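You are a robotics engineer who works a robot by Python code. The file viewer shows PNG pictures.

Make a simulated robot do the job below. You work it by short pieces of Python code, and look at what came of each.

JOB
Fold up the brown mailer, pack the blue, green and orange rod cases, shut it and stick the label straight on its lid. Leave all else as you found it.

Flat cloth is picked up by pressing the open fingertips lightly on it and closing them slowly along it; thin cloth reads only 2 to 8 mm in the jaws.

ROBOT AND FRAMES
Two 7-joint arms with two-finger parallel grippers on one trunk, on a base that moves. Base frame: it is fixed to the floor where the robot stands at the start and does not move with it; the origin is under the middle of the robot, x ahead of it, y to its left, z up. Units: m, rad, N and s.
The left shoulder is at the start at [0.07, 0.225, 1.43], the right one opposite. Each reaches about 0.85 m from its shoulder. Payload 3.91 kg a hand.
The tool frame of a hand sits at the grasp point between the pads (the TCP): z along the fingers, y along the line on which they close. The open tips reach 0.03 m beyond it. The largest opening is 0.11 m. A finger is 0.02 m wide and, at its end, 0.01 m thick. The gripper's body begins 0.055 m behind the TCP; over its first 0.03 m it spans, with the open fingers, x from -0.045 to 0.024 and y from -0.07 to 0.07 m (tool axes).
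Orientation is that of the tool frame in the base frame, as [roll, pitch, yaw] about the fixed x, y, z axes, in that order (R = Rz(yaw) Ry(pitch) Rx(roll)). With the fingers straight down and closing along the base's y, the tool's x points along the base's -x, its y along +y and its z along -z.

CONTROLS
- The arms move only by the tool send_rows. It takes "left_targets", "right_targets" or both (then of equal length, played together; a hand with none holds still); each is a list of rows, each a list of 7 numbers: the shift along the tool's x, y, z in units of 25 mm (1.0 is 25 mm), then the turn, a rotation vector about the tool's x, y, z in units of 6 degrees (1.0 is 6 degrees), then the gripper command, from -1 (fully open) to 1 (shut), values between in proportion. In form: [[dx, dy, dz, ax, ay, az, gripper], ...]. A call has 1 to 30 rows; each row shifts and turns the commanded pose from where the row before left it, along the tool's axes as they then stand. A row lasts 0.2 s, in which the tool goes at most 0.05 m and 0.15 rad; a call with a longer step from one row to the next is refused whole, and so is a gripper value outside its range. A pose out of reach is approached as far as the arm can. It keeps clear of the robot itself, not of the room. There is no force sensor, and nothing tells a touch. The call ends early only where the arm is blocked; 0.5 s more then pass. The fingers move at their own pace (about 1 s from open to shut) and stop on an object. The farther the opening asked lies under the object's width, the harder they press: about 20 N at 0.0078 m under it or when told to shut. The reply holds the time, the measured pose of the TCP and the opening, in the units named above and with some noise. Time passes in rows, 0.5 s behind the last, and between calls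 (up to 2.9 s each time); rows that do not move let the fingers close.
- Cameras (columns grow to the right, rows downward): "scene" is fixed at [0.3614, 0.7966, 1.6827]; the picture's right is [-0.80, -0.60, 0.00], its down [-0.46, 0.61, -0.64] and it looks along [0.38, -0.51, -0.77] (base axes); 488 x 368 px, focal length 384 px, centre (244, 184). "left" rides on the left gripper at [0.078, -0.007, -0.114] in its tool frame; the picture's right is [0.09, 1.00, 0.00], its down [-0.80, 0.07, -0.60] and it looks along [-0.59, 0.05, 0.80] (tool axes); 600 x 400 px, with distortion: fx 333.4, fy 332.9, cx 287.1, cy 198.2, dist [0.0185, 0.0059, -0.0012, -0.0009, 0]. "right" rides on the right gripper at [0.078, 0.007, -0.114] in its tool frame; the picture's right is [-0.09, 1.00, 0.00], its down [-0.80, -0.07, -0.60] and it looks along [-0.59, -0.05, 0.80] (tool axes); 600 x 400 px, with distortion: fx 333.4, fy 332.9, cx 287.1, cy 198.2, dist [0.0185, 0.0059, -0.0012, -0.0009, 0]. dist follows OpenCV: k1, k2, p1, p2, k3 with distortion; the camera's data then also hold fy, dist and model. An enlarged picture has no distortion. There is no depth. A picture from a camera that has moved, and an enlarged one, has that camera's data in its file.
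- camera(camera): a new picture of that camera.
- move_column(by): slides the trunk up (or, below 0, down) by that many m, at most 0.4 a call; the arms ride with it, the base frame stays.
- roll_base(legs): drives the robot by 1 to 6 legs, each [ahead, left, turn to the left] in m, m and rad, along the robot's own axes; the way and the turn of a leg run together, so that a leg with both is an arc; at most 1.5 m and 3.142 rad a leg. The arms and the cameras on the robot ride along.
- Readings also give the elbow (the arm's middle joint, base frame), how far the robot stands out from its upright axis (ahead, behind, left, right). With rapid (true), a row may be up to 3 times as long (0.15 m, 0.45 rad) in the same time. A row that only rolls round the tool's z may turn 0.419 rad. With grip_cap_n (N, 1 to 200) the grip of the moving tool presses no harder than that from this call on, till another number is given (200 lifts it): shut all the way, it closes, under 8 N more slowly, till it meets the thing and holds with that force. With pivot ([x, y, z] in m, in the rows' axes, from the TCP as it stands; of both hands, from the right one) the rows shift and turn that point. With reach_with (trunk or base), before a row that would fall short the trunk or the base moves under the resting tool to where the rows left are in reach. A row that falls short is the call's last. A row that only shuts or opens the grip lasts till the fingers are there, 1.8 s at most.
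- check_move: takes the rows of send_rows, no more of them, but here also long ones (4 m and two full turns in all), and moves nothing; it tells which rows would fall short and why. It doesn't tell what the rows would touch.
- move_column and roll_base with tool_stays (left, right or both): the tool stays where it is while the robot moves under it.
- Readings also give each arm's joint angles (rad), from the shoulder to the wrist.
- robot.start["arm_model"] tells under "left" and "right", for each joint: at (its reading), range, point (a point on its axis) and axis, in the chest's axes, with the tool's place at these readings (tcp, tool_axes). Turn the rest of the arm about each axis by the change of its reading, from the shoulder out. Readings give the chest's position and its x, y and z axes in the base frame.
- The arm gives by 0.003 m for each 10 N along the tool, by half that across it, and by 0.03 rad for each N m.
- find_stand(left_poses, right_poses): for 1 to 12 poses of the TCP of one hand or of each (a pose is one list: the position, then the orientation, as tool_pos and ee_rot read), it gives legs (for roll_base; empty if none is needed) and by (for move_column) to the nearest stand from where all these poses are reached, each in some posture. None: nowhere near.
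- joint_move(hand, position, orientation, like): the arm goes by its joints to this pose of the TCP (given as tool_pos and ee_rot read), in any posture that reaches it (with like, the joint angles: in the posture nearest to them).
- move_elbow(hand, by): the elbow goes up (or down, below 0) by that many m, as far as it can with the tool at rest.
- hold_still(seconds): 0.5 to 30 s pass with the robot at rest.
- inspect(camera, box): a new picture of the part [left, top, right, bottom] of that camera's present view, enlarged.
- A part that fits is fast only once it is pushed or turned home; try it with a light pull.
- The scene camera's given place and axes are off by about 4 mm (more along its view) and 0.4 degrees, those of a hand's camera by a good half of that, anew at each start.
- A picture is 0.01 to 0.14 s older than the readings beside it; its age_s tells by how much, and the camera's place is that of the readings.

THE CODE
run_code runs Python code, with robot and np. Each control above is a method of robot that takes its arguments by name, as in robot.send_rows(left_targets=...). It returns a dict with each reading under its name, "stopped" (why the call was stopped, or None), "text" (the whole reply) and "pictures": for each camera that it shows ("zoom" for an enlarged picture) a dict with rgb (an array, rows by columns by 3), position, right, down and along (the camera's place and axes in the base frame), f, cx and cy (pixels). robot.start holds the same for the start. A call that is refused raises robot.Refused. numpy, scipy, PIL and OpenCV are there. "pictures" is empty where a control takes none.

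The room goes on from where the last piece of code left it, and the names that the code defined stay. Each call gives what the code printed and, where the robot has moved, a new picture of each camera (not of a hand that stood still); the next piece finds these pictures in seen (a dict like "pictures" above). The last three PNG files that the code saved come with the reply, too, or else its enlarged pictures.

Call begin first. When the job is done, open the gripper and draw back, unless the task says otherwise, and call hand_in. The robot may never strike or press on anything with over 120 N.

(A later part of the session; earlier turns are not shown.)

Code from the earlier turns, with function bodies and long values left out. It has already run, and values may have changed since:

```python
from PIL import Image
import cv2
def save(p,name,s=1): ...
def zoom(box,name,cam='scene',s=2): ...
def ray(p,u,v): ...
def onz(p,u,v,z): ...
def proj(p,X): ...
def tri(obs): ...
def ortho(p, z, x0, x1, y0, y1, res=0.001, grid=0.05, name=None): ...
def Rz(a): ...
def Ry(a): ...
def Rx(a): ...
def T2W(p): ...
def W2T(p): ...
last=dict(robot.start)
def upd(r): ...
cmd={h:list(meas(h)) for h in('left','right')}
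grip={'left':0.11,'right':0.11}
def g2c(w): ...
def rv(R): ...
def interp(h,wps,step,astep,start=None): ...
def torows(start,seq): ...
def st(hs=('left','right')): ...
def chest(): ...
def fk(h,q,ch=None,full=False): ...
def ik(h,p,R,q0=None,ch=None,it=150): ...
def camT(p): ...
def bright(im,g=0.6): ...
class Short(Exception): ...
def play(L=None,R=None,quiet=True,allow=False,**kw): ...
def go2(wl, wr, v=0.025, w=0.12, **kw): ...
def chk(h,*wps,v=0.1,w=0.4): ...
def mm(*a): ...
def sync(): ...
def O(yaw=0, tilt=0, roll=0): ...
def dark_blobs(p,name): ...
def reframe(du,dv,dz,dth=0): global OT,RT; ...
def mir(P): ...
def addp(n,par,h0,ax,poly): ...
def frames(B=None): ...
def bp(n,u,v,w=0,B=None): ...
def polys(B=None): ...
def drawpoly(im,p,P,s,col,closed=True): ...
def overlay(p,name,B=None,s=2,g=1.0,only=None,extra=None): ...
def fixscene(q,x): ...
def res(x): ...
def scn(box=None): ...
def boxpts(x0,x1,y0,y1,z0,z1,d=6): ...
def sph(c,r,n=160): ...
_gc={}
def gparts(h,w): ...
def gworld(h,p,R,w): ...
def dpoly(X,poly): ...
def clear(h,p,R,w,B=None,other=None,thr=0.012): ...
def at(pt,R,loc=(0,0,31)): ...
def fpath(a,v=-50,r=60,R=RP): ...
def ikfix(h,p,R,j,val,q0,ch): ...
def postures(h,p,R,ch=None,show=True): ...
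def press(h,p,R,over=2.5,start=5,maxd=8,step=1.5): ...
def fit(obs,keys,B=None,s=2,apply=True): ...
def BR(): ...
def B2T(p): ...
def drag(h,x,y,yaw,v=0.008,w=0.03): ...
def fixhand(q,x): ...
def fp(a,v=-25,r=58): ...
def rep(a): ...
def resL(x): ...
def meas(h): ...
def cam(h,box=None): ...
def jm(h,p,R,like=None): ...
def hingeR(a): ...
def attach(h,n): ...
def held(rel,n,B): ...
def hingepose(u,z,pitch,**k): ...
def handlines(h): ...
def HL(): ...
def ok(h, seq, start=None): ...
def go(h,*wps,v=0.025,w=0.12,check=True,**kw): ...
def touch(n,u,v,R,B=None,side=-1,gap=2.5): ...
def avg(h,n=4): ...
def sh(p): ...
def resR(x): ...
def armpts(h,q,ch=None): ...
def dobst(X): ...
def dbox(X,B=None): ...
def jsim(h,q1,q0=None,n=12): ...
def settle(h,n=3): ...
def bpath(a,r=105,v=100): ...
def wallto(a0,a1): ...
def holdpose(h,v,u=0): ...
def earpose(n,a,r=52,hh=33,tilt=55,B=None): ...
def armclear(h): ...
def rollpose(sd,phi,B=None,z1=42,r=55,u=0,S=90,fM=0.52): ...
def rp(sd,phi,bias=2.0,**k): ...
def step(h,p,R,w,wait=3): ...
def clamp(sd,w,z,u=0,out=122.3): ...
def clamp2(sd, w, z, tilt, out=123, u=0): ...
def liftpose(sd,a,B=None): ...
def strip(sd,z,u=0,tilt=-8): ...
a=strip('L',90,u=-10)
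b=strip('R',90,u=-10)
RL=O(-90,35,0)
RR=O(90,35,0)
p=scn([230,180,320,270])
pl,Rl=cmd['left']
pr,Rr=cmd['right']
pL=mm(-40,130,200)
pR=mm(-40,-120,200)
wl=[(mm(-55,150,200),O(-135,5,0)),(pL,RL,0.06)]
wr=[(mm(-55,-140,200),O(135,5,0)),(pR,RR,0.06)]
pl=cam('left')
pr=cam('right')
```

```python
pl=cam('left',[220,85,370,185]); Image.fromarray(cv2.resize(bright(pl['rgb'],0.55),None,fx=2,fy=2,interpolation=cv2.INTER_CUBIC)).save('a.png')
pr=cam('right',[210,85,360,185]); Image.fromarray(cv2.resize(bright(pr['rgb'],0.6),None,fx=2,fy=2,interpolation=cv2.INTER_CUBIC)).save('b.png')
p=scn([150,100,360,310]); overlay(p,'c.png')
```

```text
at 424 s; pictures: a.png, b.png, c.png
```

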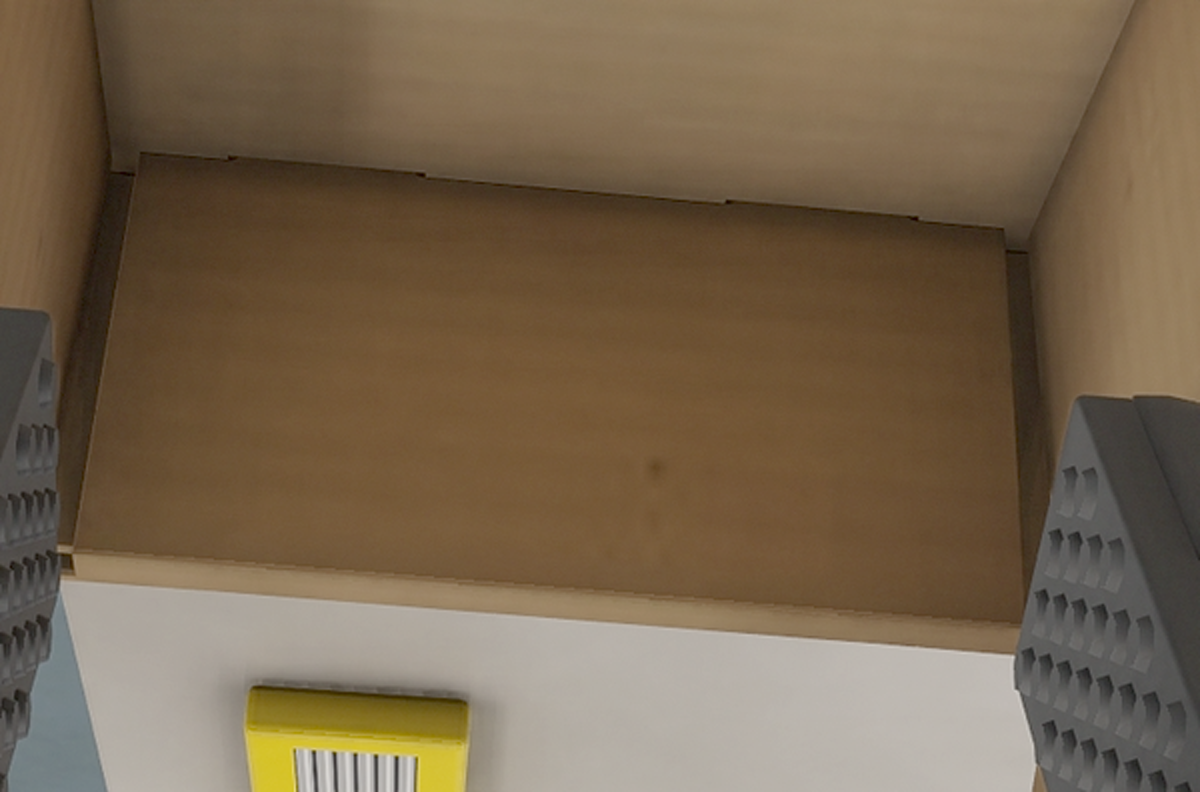

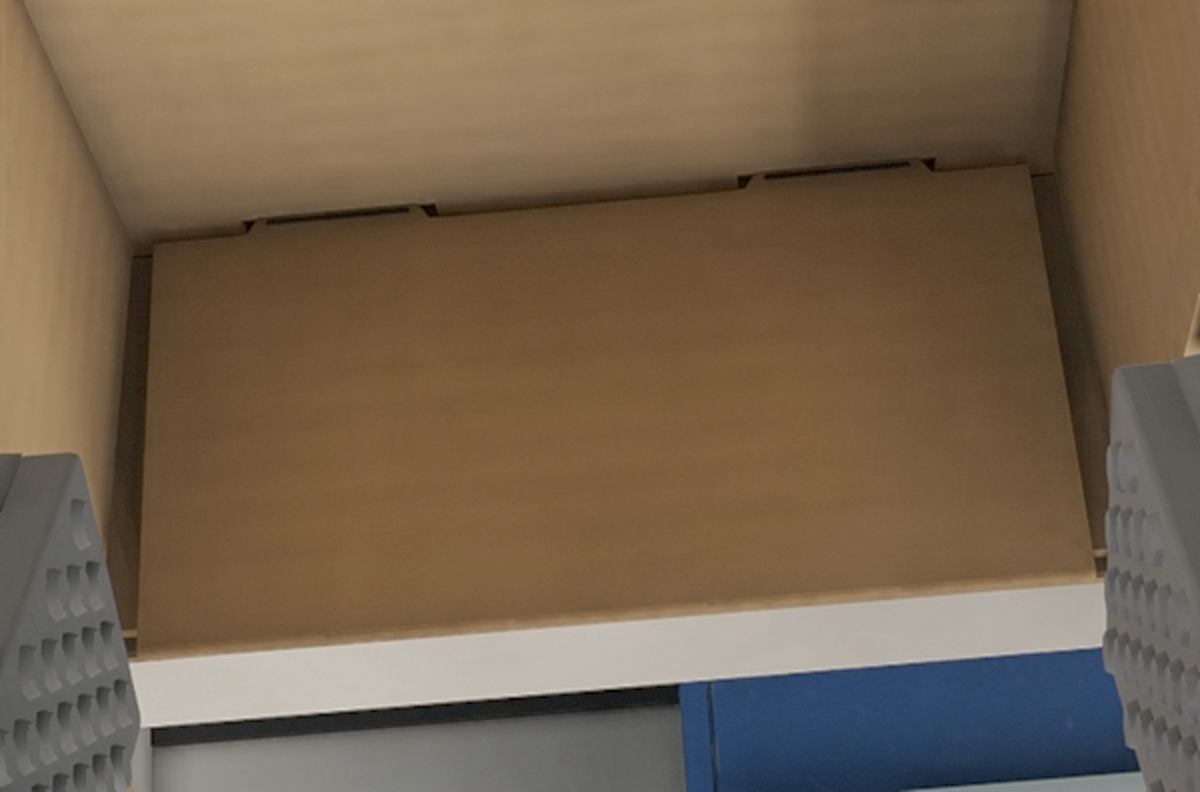

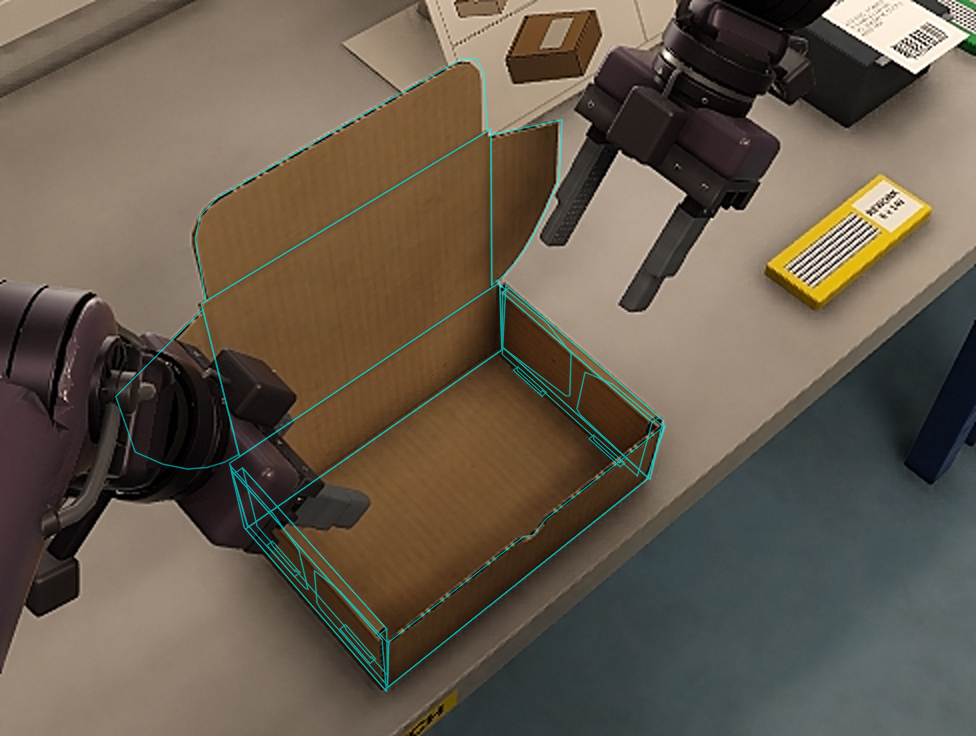

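```python
print(last['stands out'],last['trunk travel left (down, up)'],last['robot x, y, heading'])
wl=[(mm(-30,260,230),O(-135,5,0)),(mm(0,290,230),O(180,-20,0),0.08)]
s=interp('left',wl,0.02,0.1); print(ok('left',s),[clear('left',*x) for x in s[::3]])
go('left',*wl,w=0.1)
wr=[(mm(-42,40,105),O(90,25,0),0.10)]
s=interp('right',wr,0.02,0.1); print([clear('right',*x,other=(*cmd['left'],0.08)) for x in s[::3]])
go('right',*wr)
pr=cam('right'); save(pr,'c.png',1)
for i,u in enumerate((-41,41)):
    c=proj(pr,B2T(mm(u,113,2)))[0]; print(c)
    z=cam('right',[int(c[0]-50),max(0,int(c[1]-33)),int(c[0]+50),max(0,int(c[1]-33))+66]); Image.fromarray(cv2.resize(bright(z['rgb'],0.55),None,fx=2,fy=2,interpolation=cv2.INTER_CUBIC)).save('ab'[i]+'.png')
```

```text
[0.562, 0.265, 0.534, 0.516] [-0.792, 0.148] [0.1406, 0.4949, -0.222]
True [{}, {}, {}, {}, {}, {}, {}]
[{}, {}, {}, {'f/F': 9.4}]
[326.242  125.3036]
[220.3652 134.2681]
at 431 s; pictures: scene, right, left, c.png, a.png, b.png
```

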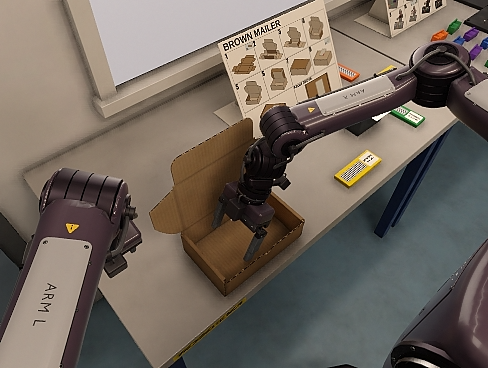

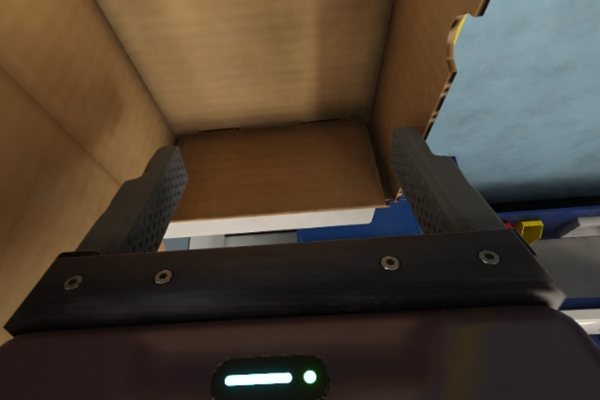

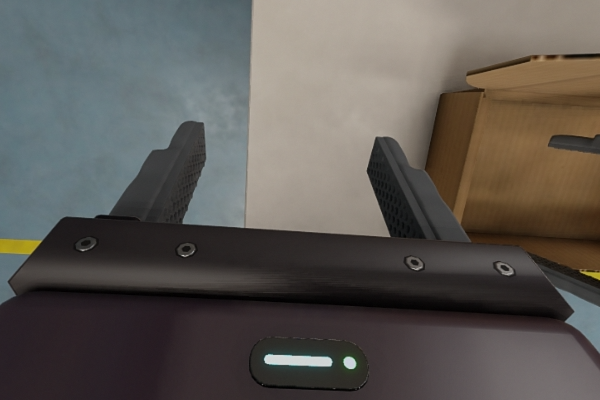

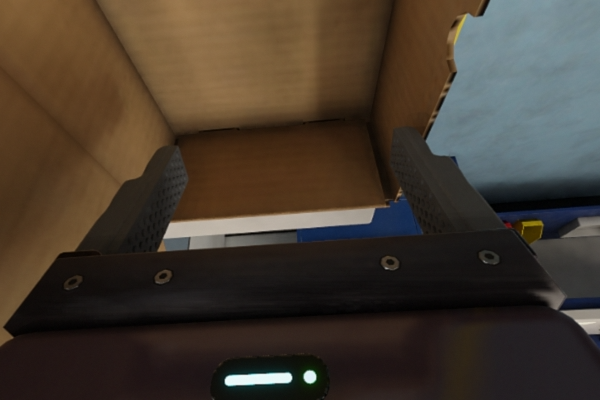

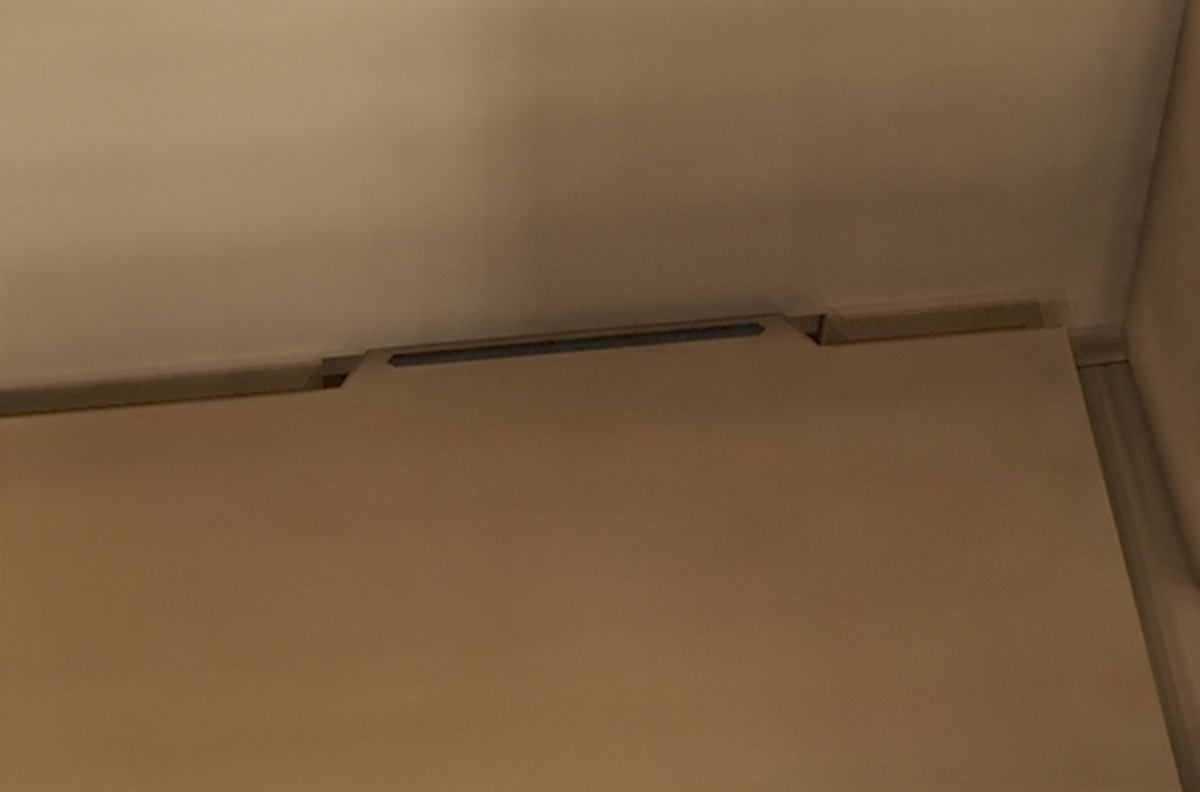

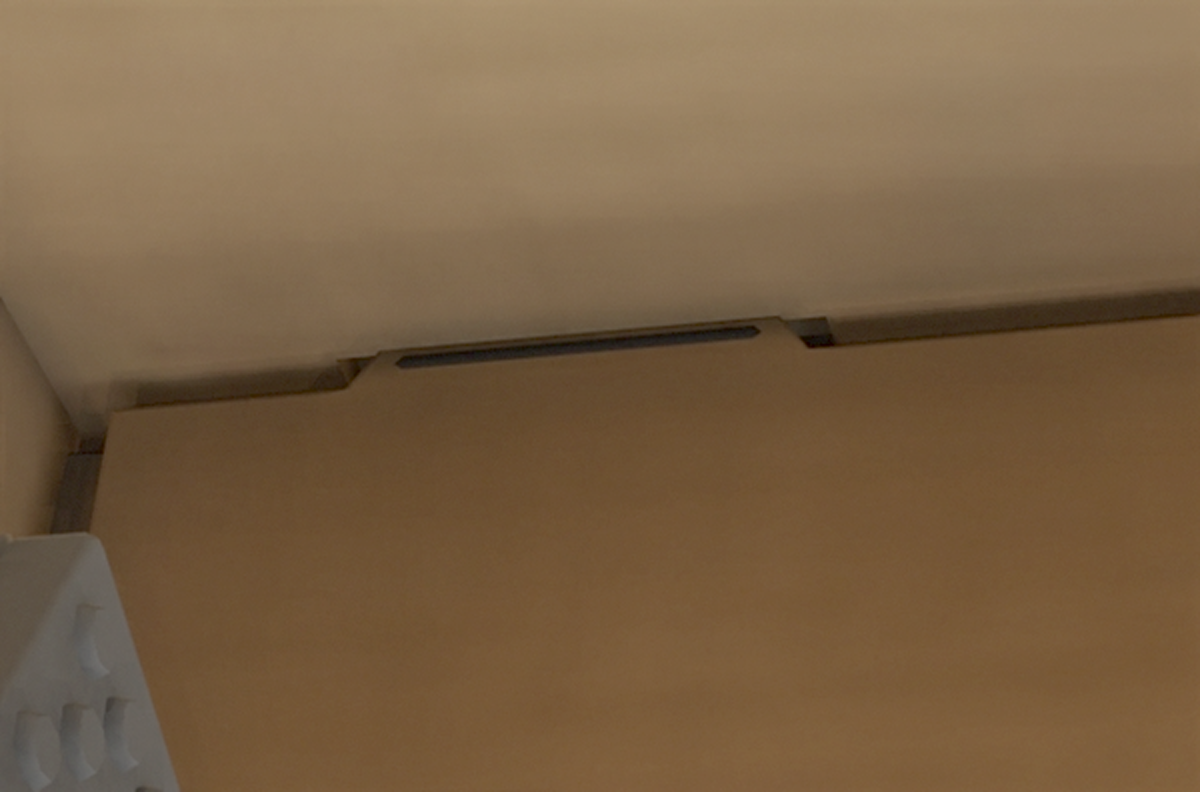

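```python
def stripL(z,u=-45,lean=25,tilt=-8,v=116):
    R=BR()@Rx(np.radians(-tilt))@np.stack([[1.,0,0],[0,-1,0],[0,0,-1]],1)@Ry(np.radians(lean))
    return at(B2T(mm(u,v,z)),R,(-10,0,31)),R,0.0
def footR(v,z=25,u=-2,t=28):
    R=BR()@O(90,t,0); return at(B2T(mm(u,v,z)),R,(-10,0,31)),R,0.0
b=footR(108)
for lean in(15,25,35):
  for u in (-55,-40):
    a=stripL(78,u,lean)
    print(lean,u,clear('left',*a,other=b),len(postures('left',a[0],a[1],show=False)))
print(clear('right',*b))
```

```text
15 -55 {'f/SL': 2.3, 'f/ML': 1.5, 'f/IL': 1.7, 'f/EFL': 4.3, 'f/hand': 1.4, 'body/hand': 1.5, 'cam/hand': 23.9} 3
15 -40 {'f/SL': 2.3, 'f/ML': 1.5, 'f/IL': 1.7, 'f/EFL': 4.3, 'f/hand': 1.2, 'body/hand': 0.9, 'cam/hand': 23.9} 2
25 -55 {'f/SL': 2.3, 'f/ML': 1.5, 'f/IL': 1.7, 'f/EFL': 4.3, 'f/hand': 1.1, 'body/hand': 2.1, 'cam/hand': 27.3} 3
25 -40 {'f/SL': 2.3, 'f/ML': 1.5, 'f/IL': 1.7, 'f/EFL': 4.3, 'f/hand': 1.0, 'body/hand': 1.9, 'cam/hand': 23.9} 5
35 -55 {'f/SL': 2.3, 'f/ML': 1.5, 'f/IL': 1.7, 'f/EFL': 4.3, 'f/hand': 1.3, 'body/hand': 9.7} 3
35 -40 {'f/SL': 2.3, 'f/ML': 1.5, 'f/IL': 1.7, 'f/EFL': 4.3, 'f/hand': 1.6, 'body/hand': 1.6, 'cam/hand': 28.8} 3
{'f/IL': 6.0, 'f/EFL': 11.6, 'f/EBL': 10.5}
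at 431 s; pictures: none, as the robot has not moved
```

```python
def boxlines(h,x0,x1,y0,y1,z0,z1):
    p,R=meas(h); f=lambda P:np.array([p+R@mm(*q) for q in P])
    return [f([(x,y0,z0),(x,y1,z0),(x,y1,z1),(x,y0,z1)]) for x in(x0,x1)]+[f([(x0,y,z0),(x1,y,z0),(x1,y,z1),(x0,y,z1)]) for y in(y0,y1)]
go('right',(mm(-42,10,135),O(90,25,0),0.0))
play(R=[(*cmd['right'],0.)]*5)
p=scn([200,120,320,240]); save(p,'c.png',2)
overlay(p,'b.png',only=[],extra=boxlines('right',-24,24,-60,60,-100,-55)+boxlines('right',-50,-24,-17,17,-100,-62))
```

```text
at 434 s; pictures: scene, right, c.png, b.png
```

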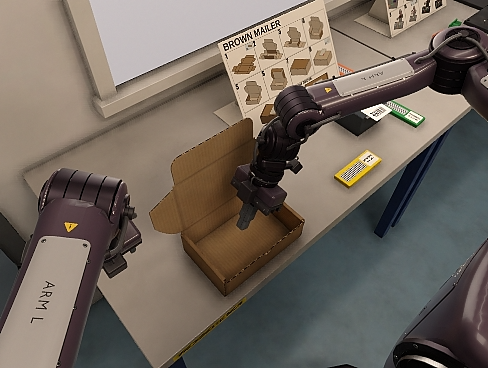

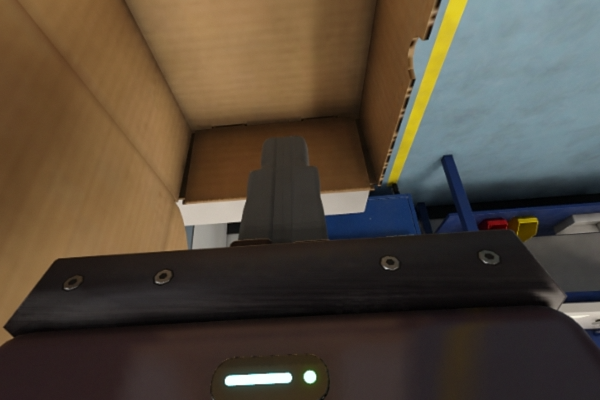

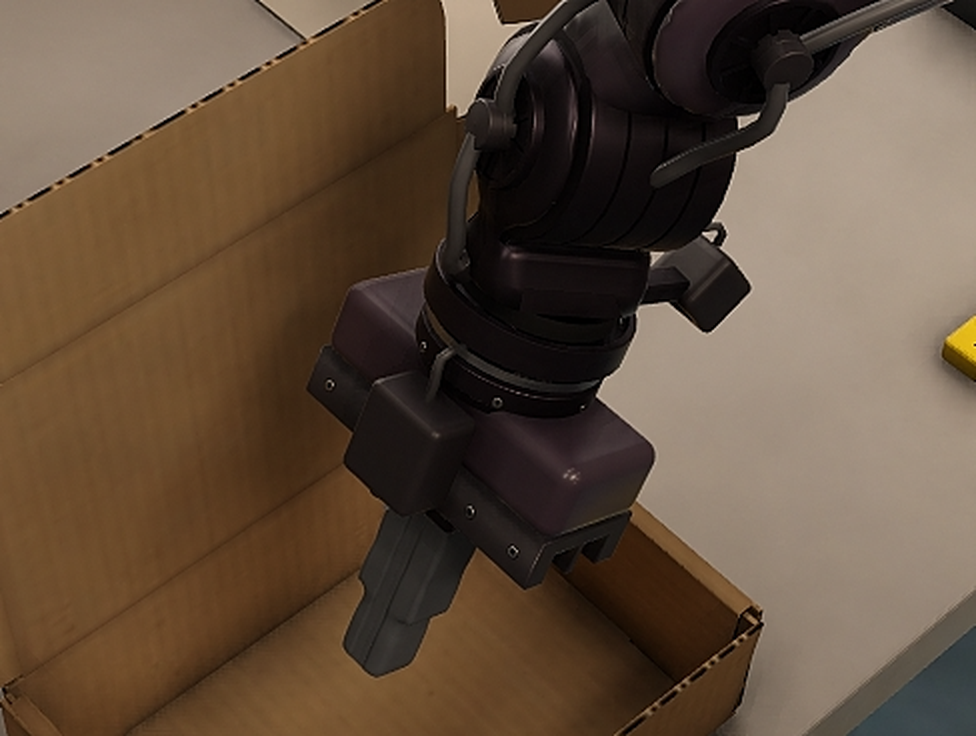

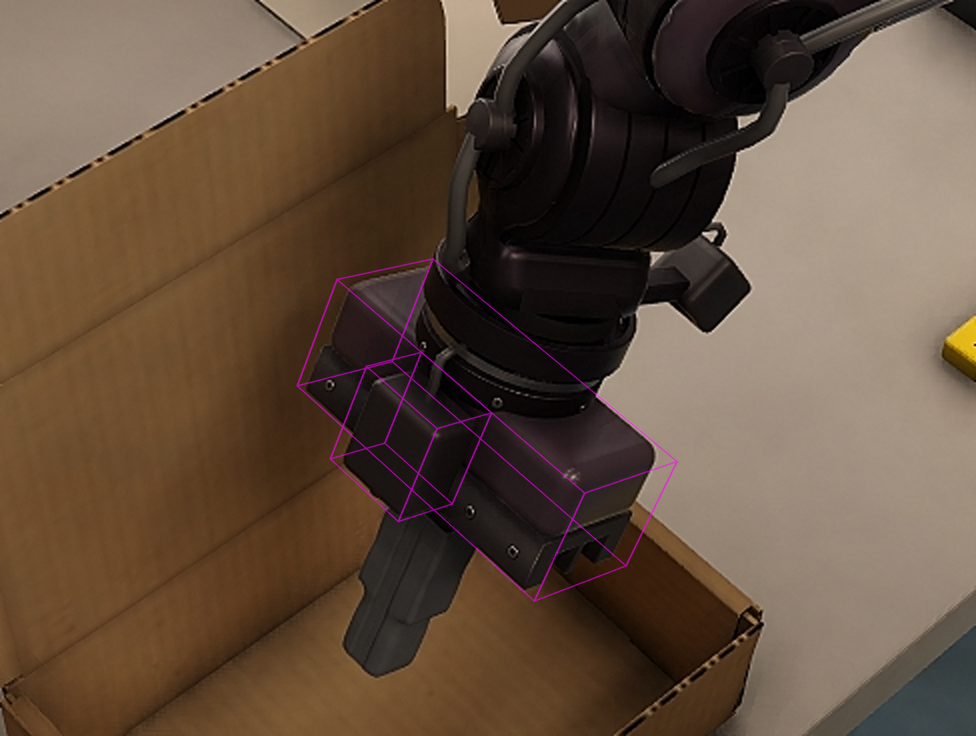

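```python
_gc.clear()
def gparts(h,w):
    k=(h,round(w,4))
    if k not in _gc:
        a=w*500; P={}
        for s,n in((1,'f+'),(-1,'f-')):
            P[n]=np.vstack([boxpts(-10,10,s*a,s*(a+10),3,31,3),boxpts(-10,10,s*a,s*(a+15),-45,3,4),boxpts(-14,14,s*(a-2),s*(a+17),-55,-45,5)])
        P['body']=np.vstack([boxpts(-24,24,-59,59,-100,-55),boxpts(-48,-24,-17,17,-98,-58),boxpts(-36,36,-36,36,-150,-100,10),sph(mm(0,0,-190),0.058)])
        cy=-7 if h=='left' else 7
        Rc=Ry(np.arctan2(-0.59,0.8))
        P['cam']=np.vstack([boxpts(-20,20,-20,20,-28,3)@Rc.T+mm(78,cy,-114),boxpts(40,80,-12,12,-140,-122,8)])
        _gc[k]=P
    return _gc[k]
for t,z,u in((28,25,10),(35,25,10),(40,25,8)):
  b=footR(112,z,u,t); print('R',t,clear('right',*b))
  for lean in(15,25):
    for u in (-55,-45):
        a=stripL(78,u,lean)
        print(lean,u,{k:v for k,v in clear('left',*a,other=b).items() if 'hand' in k})
```

```text
R 28 {'f/SL': 8.5, 'f/IL': 2.0, 'f/EFL': 10.0, 'f/EBL': 6.5}
15 -55 {'f/hand': 12.7, 'body/hand': 14.6, 'cam/hand': 25.8}
15 -45 {'f/hand': 12.6, 'body/hand': 8.5, 'cam/hand': 26.0}
25 -55 {'f/hand': 12.6, 'body/hand': 20.2}
25 -45 {'f/hand': 12.7, 'body/hand': 15.7, 'cam/hand': 29.1}
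R 35 {'f/base': 11.0, 'f/SL': 8.5, 'f/IL': 2.0, 'f/EFL': 10.0, 'f/EBL': 6.5}
15 -55 {'f/hand': 22.9, 'body/hand': 18.7}
15 -45 {'f/hand': 22.9, 'body/hand': 9.1}
25 -55 {'f/hand': 23.1, 'body/hand': 24.1}
25 -45 {'f/hand': 22.9, 'body/hand': 19.9}
R 40 {'f/base': 9.6, 'f/SL': 8.5, 'f/IL': 2.0, 'f/EFL': 8.9, 'f/EBL': 6.5}
15 -55 {'body/hand': 19.5}
15 -45 {'f/hand': 28.4, 'body/hand': 12.3}
25 -55 {'body/hand': 29.2}
25 -45 {'body/hand': 24.9}
at 434 s; pictures: none, as the robot has not moved
```

```python
FR=lambda v,z=27:footR(v,z,8,38)
wr=[FR(70,90),FR(80,27),FR(95,27)]
s=interp('right',wr,0.012,0.1); print([clear('right',*x) for x in s[::2]])
go('right',*wr,v=0.012)
SLp=lambda z:stripL(z,-50,25)
wl=[(mm(-70,200,190),SLp(100)[1],0.0),SLp(110),SLp(88)]
s=interp('left',wl,0.015,0.1); print([clear('left',*x,other=FR(112)) for x in s[::2]])
go('left',*wl,v=0.015)
st()
def tabs(name='a.png',h='right',v=113):
    pr=cam(h); ims=[]
    for i,u in enumerate((-41,41)):
        c=proj(pr,B2T(mm(u,v,2)))[0]; x=int(np.clip(c[0]-75,0,450)); y=int(np.clip(c[1]-50,0,300))
        z=cam(h,[x,y,x+150,y+100]); ims.append(bright(z['rgb'],0.5))
    return np.hstack(ims)
Image.fromarray(tabs()).save('a.png')
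p=scn([160,150,320,300]); save(p,'b.png',2)
```

```text
[{}, {}, {}, {}, {}, {'cam/SR': 9.5, 'cam/MR': 3.3, 'cam/IR': 3.0, 'cam/EFR': 9.9, 'cam/EBR': 11.5}, {}]
[{}, {}, {}, {}, {}, {}, {}, {}, {}]
left p [-85.7 115.9 118.6] err [-1.6 -0.6 -1.4] rot err [0.1 0.2 0.2] open 0.0 q [ 1.84  0.46 -2.14  2.06 -1.19 -0.43 -0.04]
right p [-21.7  71.   44. ] err [ 0.3 -2.  -1.3] rot err [-0.4 -0.1  0.3] open 0.0 q [ 1.34  0.28 -1.84  1.28 -0.63  0.24  1.03]
at 441 s; pictures: scene, right, left, a.png, b.png
```

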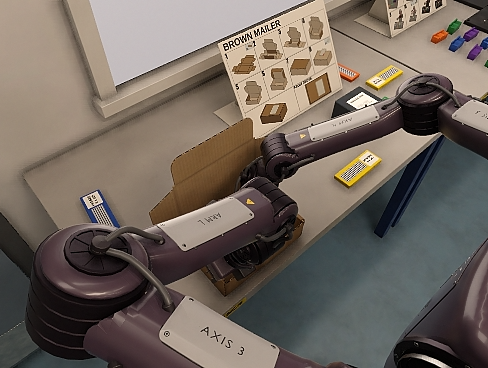

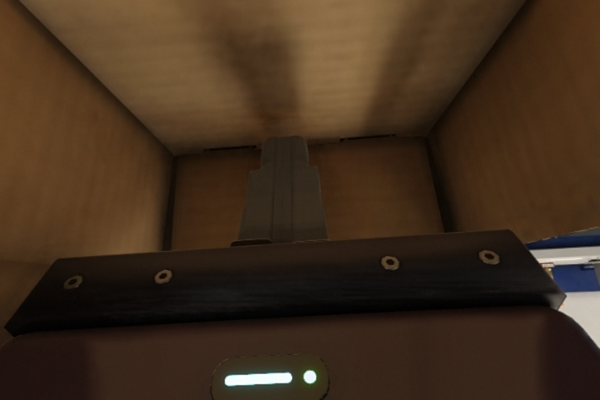

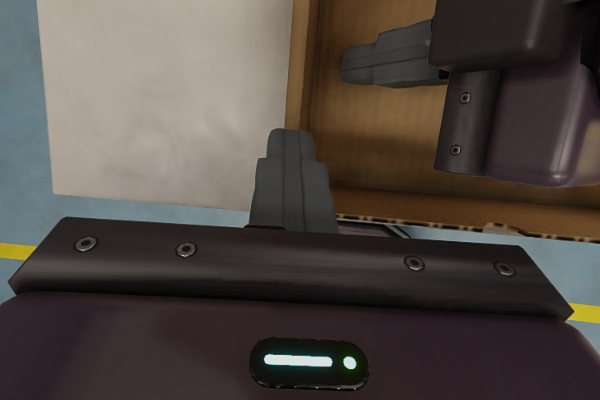

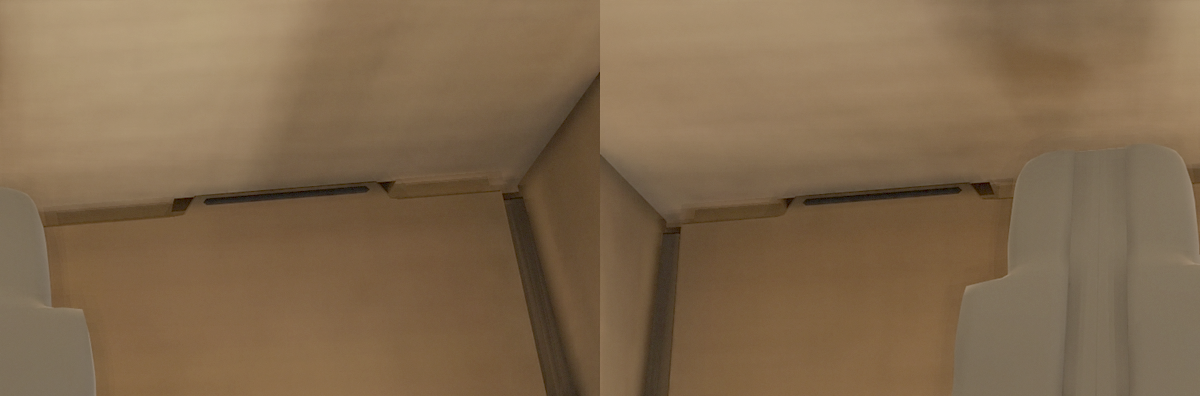

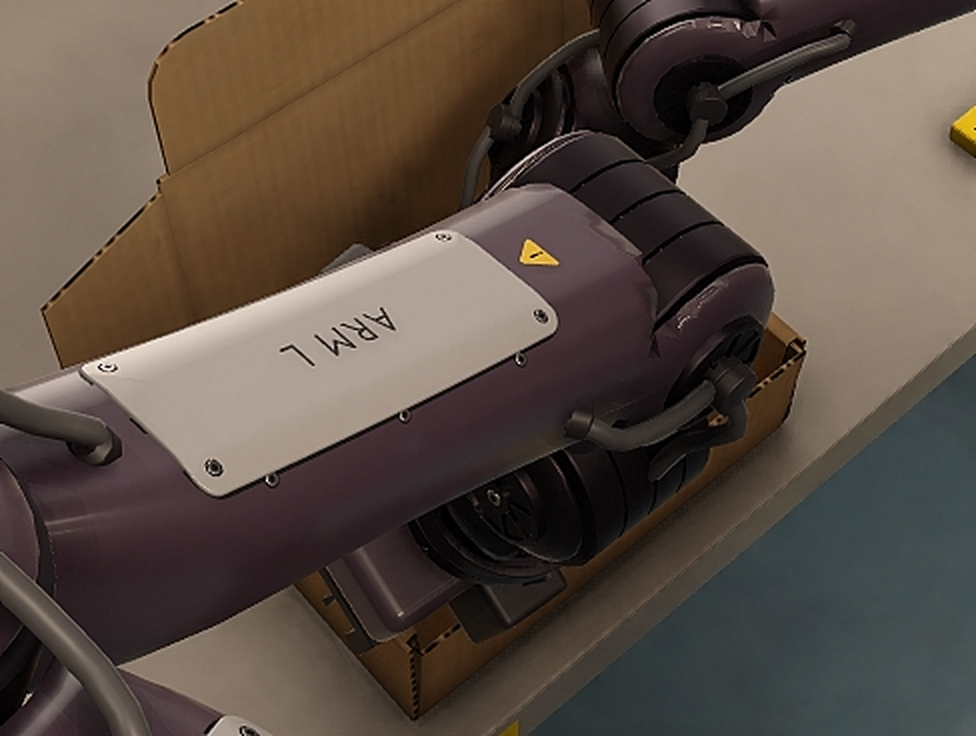

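```python
ims=[]
for z in (80,76,72,68):
    go('left',SLp(z),v=0.003)
    print(z,np.round((meas('left')[0]-cmd['left'][0])*1000,1))
    if z<=76: ims.append(tabs()[100:300])
Image.fromarray(np.vstack(ims)).save('a.png')
```

```text
80 [-1.5  1.1 -1.1]
76 [-1.4 -1.5  0.2]
72 [-1.5 -1.5  3.9]
68 [-1.6 -1.5  7.7]
at 444 s; pictures: scene, left, a.png
```

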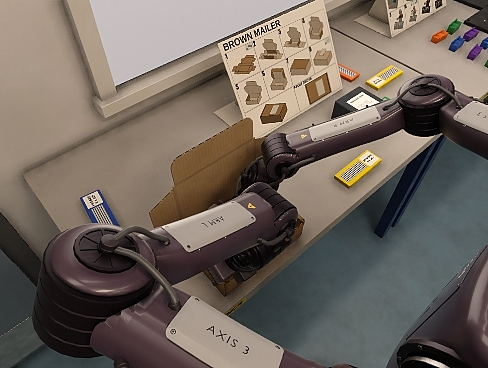

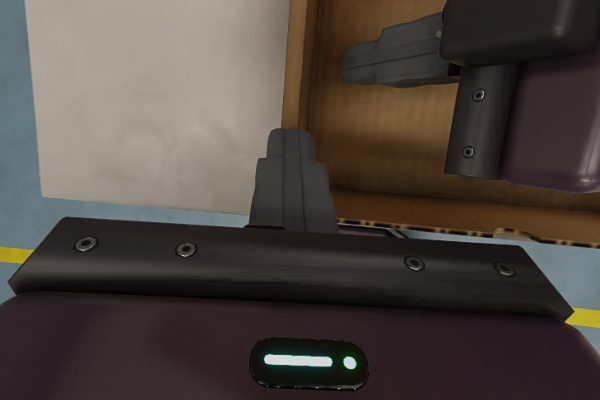

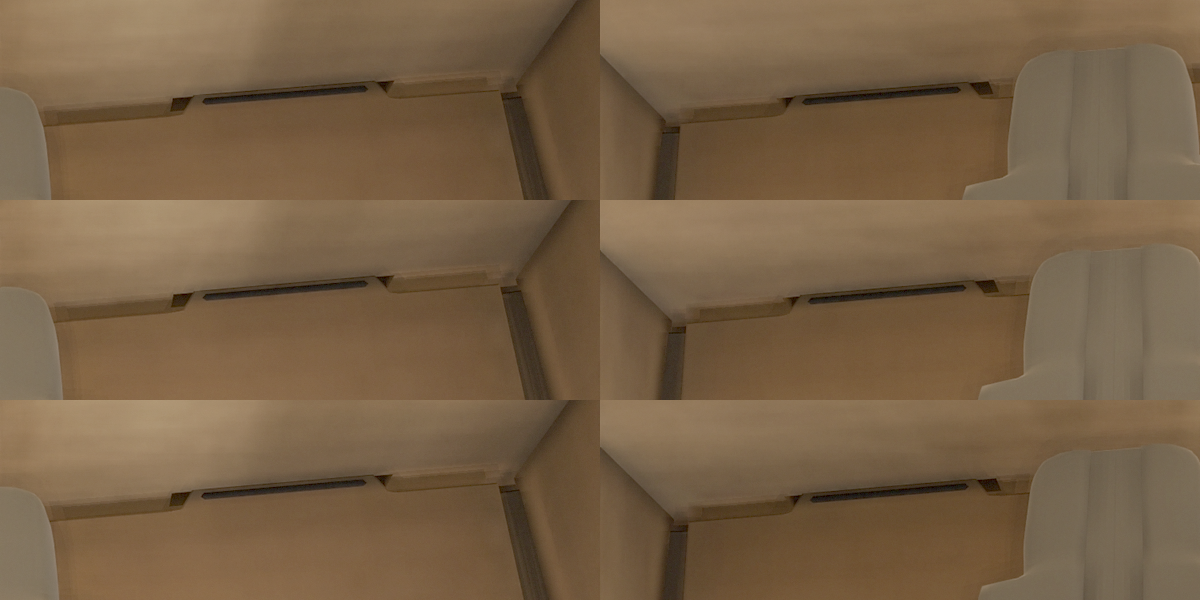

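```python
ims=[]
go('right',FR(107,25),v=0.005)
for v in (110,113,115.5,118):
    go('right',FR(v,25),v=0.003)
    print(v,[np.round((meas(h)[0]-cmd[h][0])*1000,1) for h in('left','right')])
    ims.append(tabs()[100:300])
Image.fromarray(np.vstack(ims)).save('a.png')
```

```text
110 [array([-1.6, -1.5,  7.7]), array([-1.3, -0.8, -0.1])]
113 [array([-1.6, -1.6,  7.7]), array([-0.4, -1.1,  0.8])]
115.5 [array([-1.5, -1.6,  7.7]), array([-0.4, -3.1,  0.4])]
118 [array([-1.2, -1. ,  7.7]), array([-0.5, -3.8, -0.4])]
at 448 s; pictures: scene, right, a.png
```

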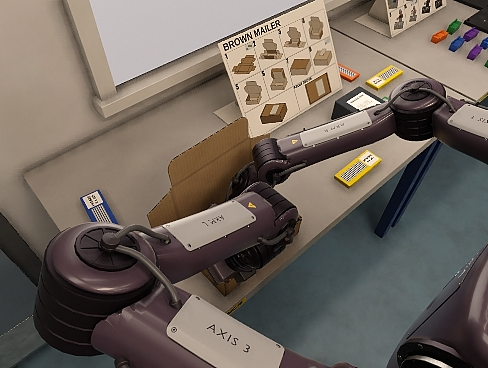

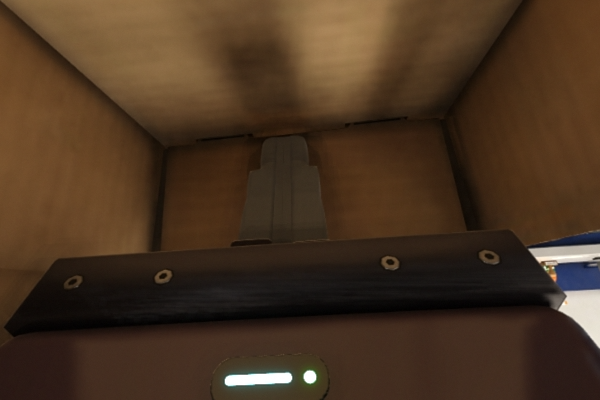

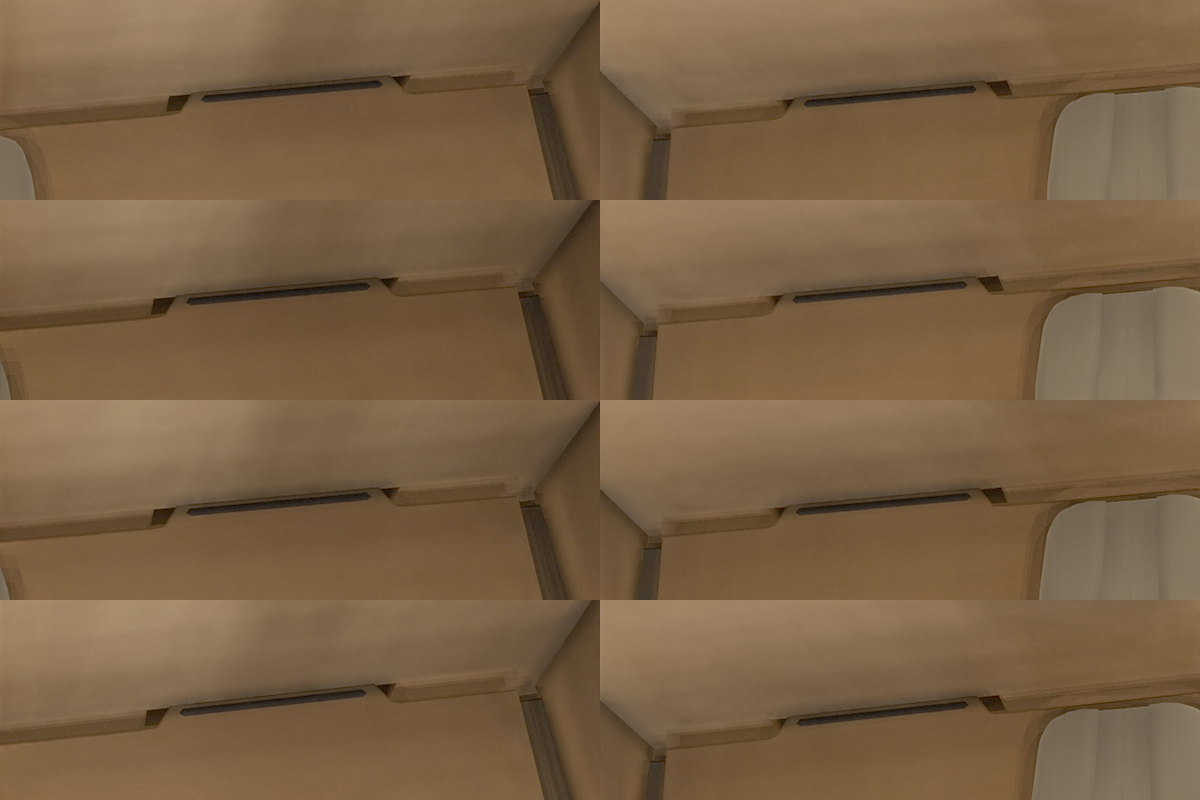

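```python
ims=[]
def e2(): return [np.round((meas(h)[0]-cmd[h][0])*1000,1) for h in('left','right')]
go('right',FR(118,21),v=0.002); print(e2()); ims.append(tabs()[100:300])
go('left',SLp(72),v=0.003); print(e2()); ims.append(tabs()[100:300])
go('left',SLp(63),v=0.003); upd(robot.hold_still(seconds=1.5)); print(e2()); ims.append(tabs()[100:300])
go('left',SLp(69),v=0.003)
Image.fromarray(np.vstack(ims)).save('a.png')
pl=cam('left'); overlay(pl,'b.png',g=0.6,only=['SL','ML','IL','F'],extra=handlines('left'))
```

```text
[array([-1.2, -1. ,  7.7]), array([ 0.8, -3.3,  0.6])]
[array([-1.1, -1. ,  3.8]), array([ 1.1, -3. ,  0.2])]
[array([-2.3, -1.1, 12.6]), array([ 0.1, -0.9,  0.3])]
at 452 s; pictures: scene, right, a.png, b.png
```

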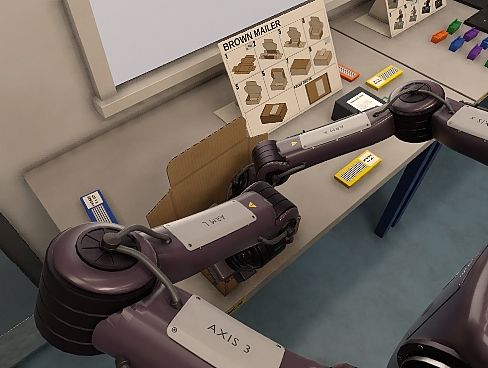

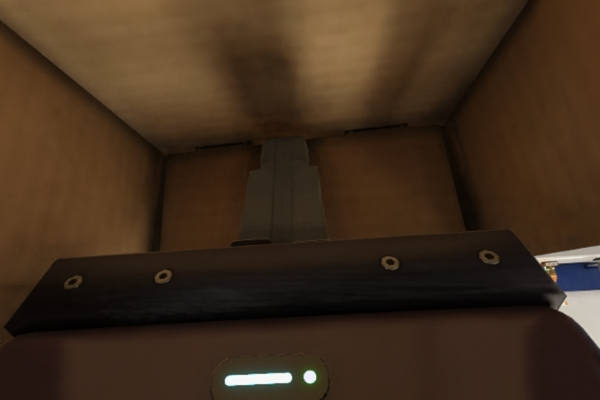

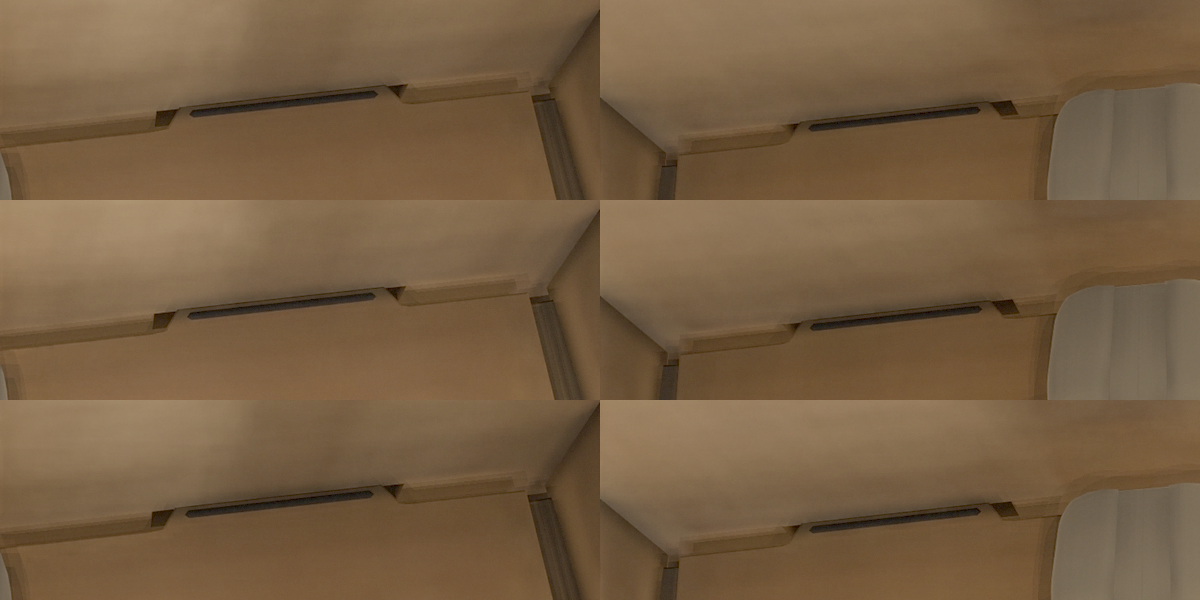

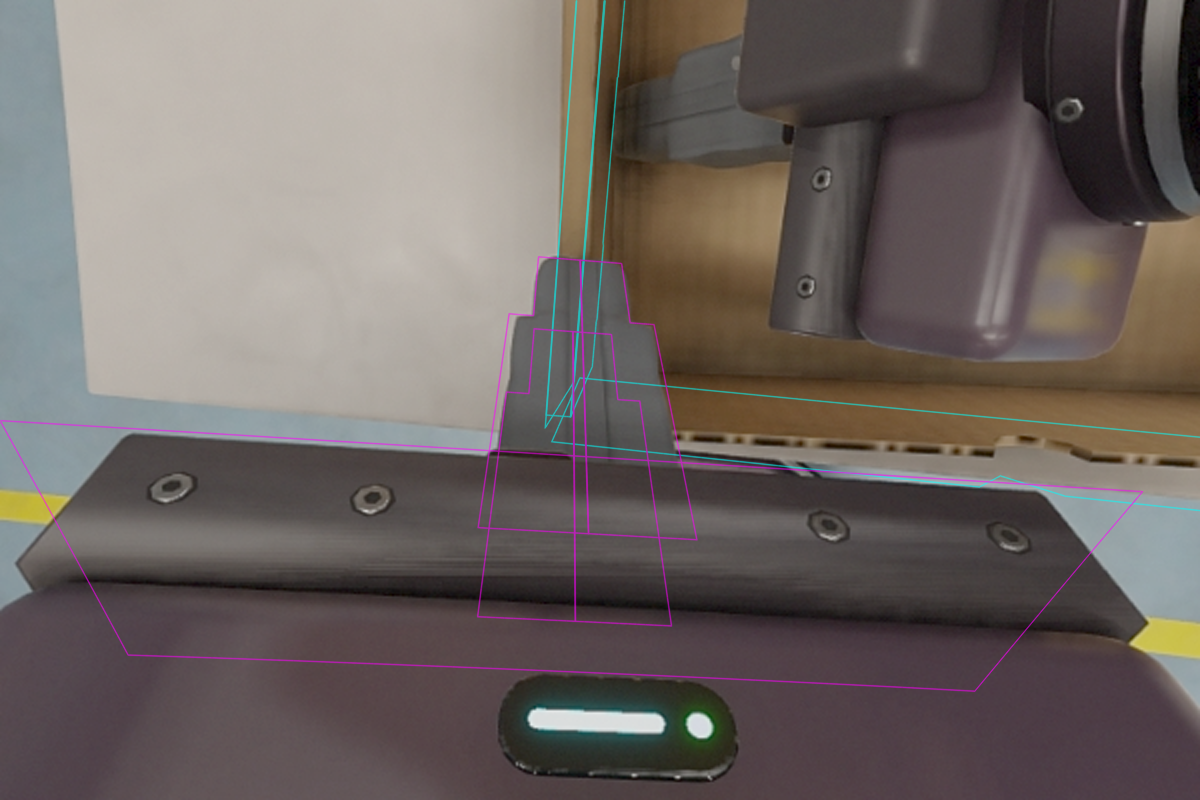

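```python
go('right',FR(100,27),v=0.005)
go('left',SLp(80),v=0.003); go('left',SLp(110),v=0.01)
go('left',(mm(-60,250,200),None))
def safe(h,*wps,thr=6,ign=(),v=0.02,w=0.1,other=True,run=True):
    s=interp(h,wps,0.01,0.06); o='left' if h=='right' else 'right'; worst={}
    for x in s:
        c=clear(h,*x,other=(*cmd[o],grip[o]) if other else None)
        G=np.vstack(list(gworld(h,*x).values())); c.update({k:round(d*1000,1) for k,d in dobst(G).items() if d<0.02})
        for k,d in c.items(): worst[k]=min(worst.get(k,99),d)
    bad={k:d for k,d in worst.items() if d<thr and not any(i in k for i in ign)}
    print(h,'clear',worst)
    if bad: raise Exception('too close %s'%bad)
    if run: return go(h,*wps,v=v,w=w)
safe('right',FR(92,60),FR(85,120),(mm(-50,-120,200),O(90,20,0)))
p=scn([150,100,360,310]); overlay(p,'c.png')
```

```text
right clear {}
at 461 s; pictures: scene, right, left, c.png
```

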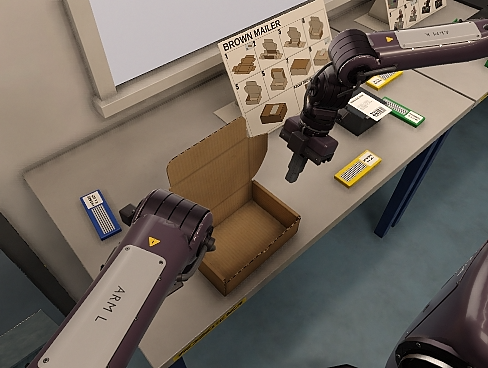

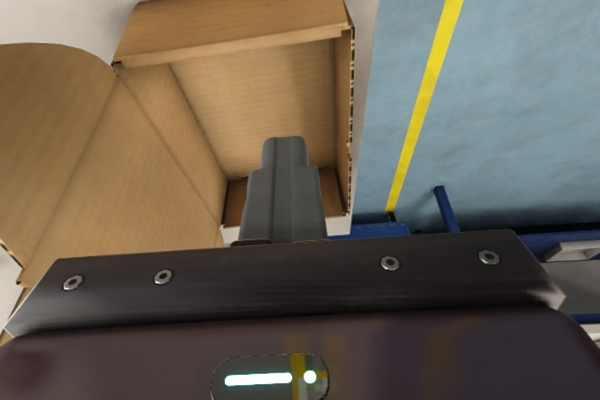

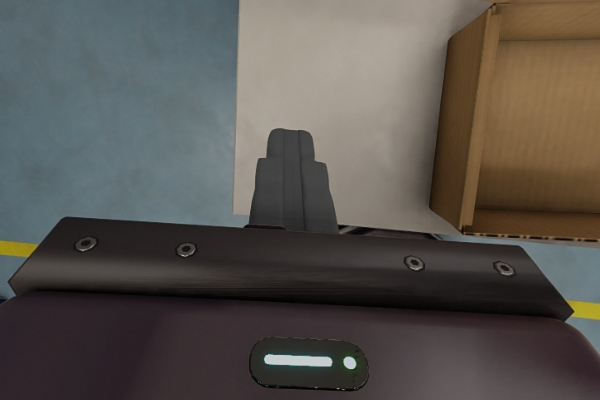

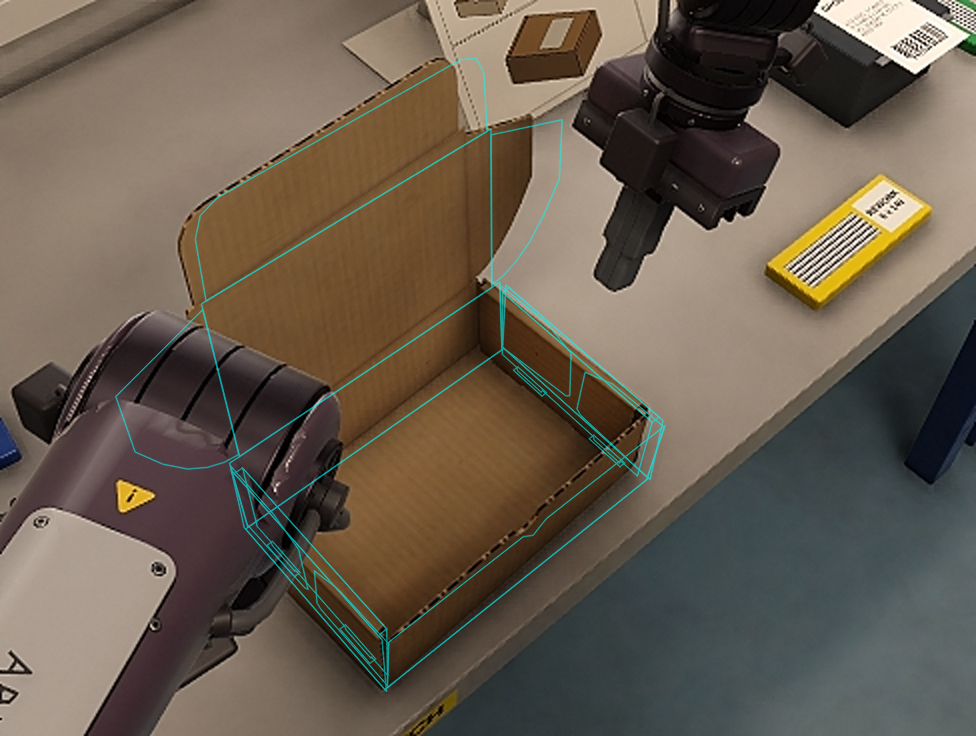

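```python
B=fit([(p,'F',(-150.5,118.5),(386,637)),(p,'F',(-150.5,-118.5),(647,412)),(p,'lid',(303,-110.7),(468,132)),(p,'lid',(303,110.7),(187,314)),(p,'WR',(273,-175),(531,116)),(p,'base',(-76.5,120.5),(387,690))],['x','y','yaw'])
overlay(p,'c.png')
RL2=O(0,50,180)
pL=mm(-150,121,130)
print(len(postures('left',pL,RL2)))
pl=cam('left'); 
c=proj(pl,B2T(mm(-78,117,77)))[0]; print(c)
z=cam('left',[int(c[0]-45),int(c[1]-45),int(c[0]+55),int(c[1]+22)]); overlay(z,'a.png',g=0.5,only=['ML'])
c=proj(pl,B2T(mm(78,117,77)))[0]; print(c)
z=cam('left',[int(c[0]-45),0,int(c[0]+55),66]); overlay(z,'b.png',g=0.5,only=['ML'])
```

```text
{'x': -23.1, 'y': 10.3, 'yaw': 3.5} res mm [3.8 1.4 4.7 0.8 2.  1.6]
[-0.69 -0.3  -0.48  2.4   0.67 -0.72  2.37] elbow [-641.  120.  211.] j5 [-361.   87.  261.]
[-0.57 -0.05 -0.56  2.4   0.85 -0.78  2.51] elbow [-620.  192.  180.] j5 [-364.   90.  254.]
[-0.42  0.2  -0.69  2.38  1.04 -0.85  2.65] elbow [-579.  265.  164.] j5 [-365.   94.  246.]
[-0.2   0.45 -0.89  2.37  1.24 -0.94  2.8 ] elbow [-516.  334.  167.] j5 [-366.  101.  237.]
[ 1.16  0.95 -1.78  2.4  -0.72 -1.39 -0.73] elbow [-298.  448.  362.] j5 [-271.  170.  303.]
[ 1.38  0.95 -2.23  2.42  0.24 -1.38 -1.44] elbow [-290.  451.  394.] j5 [-300.  194.  269.]
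6
[464.7723 233.8948]
[495.3373  11.6992]
at 461 s; pictures: c.png, a.png, b.png
```

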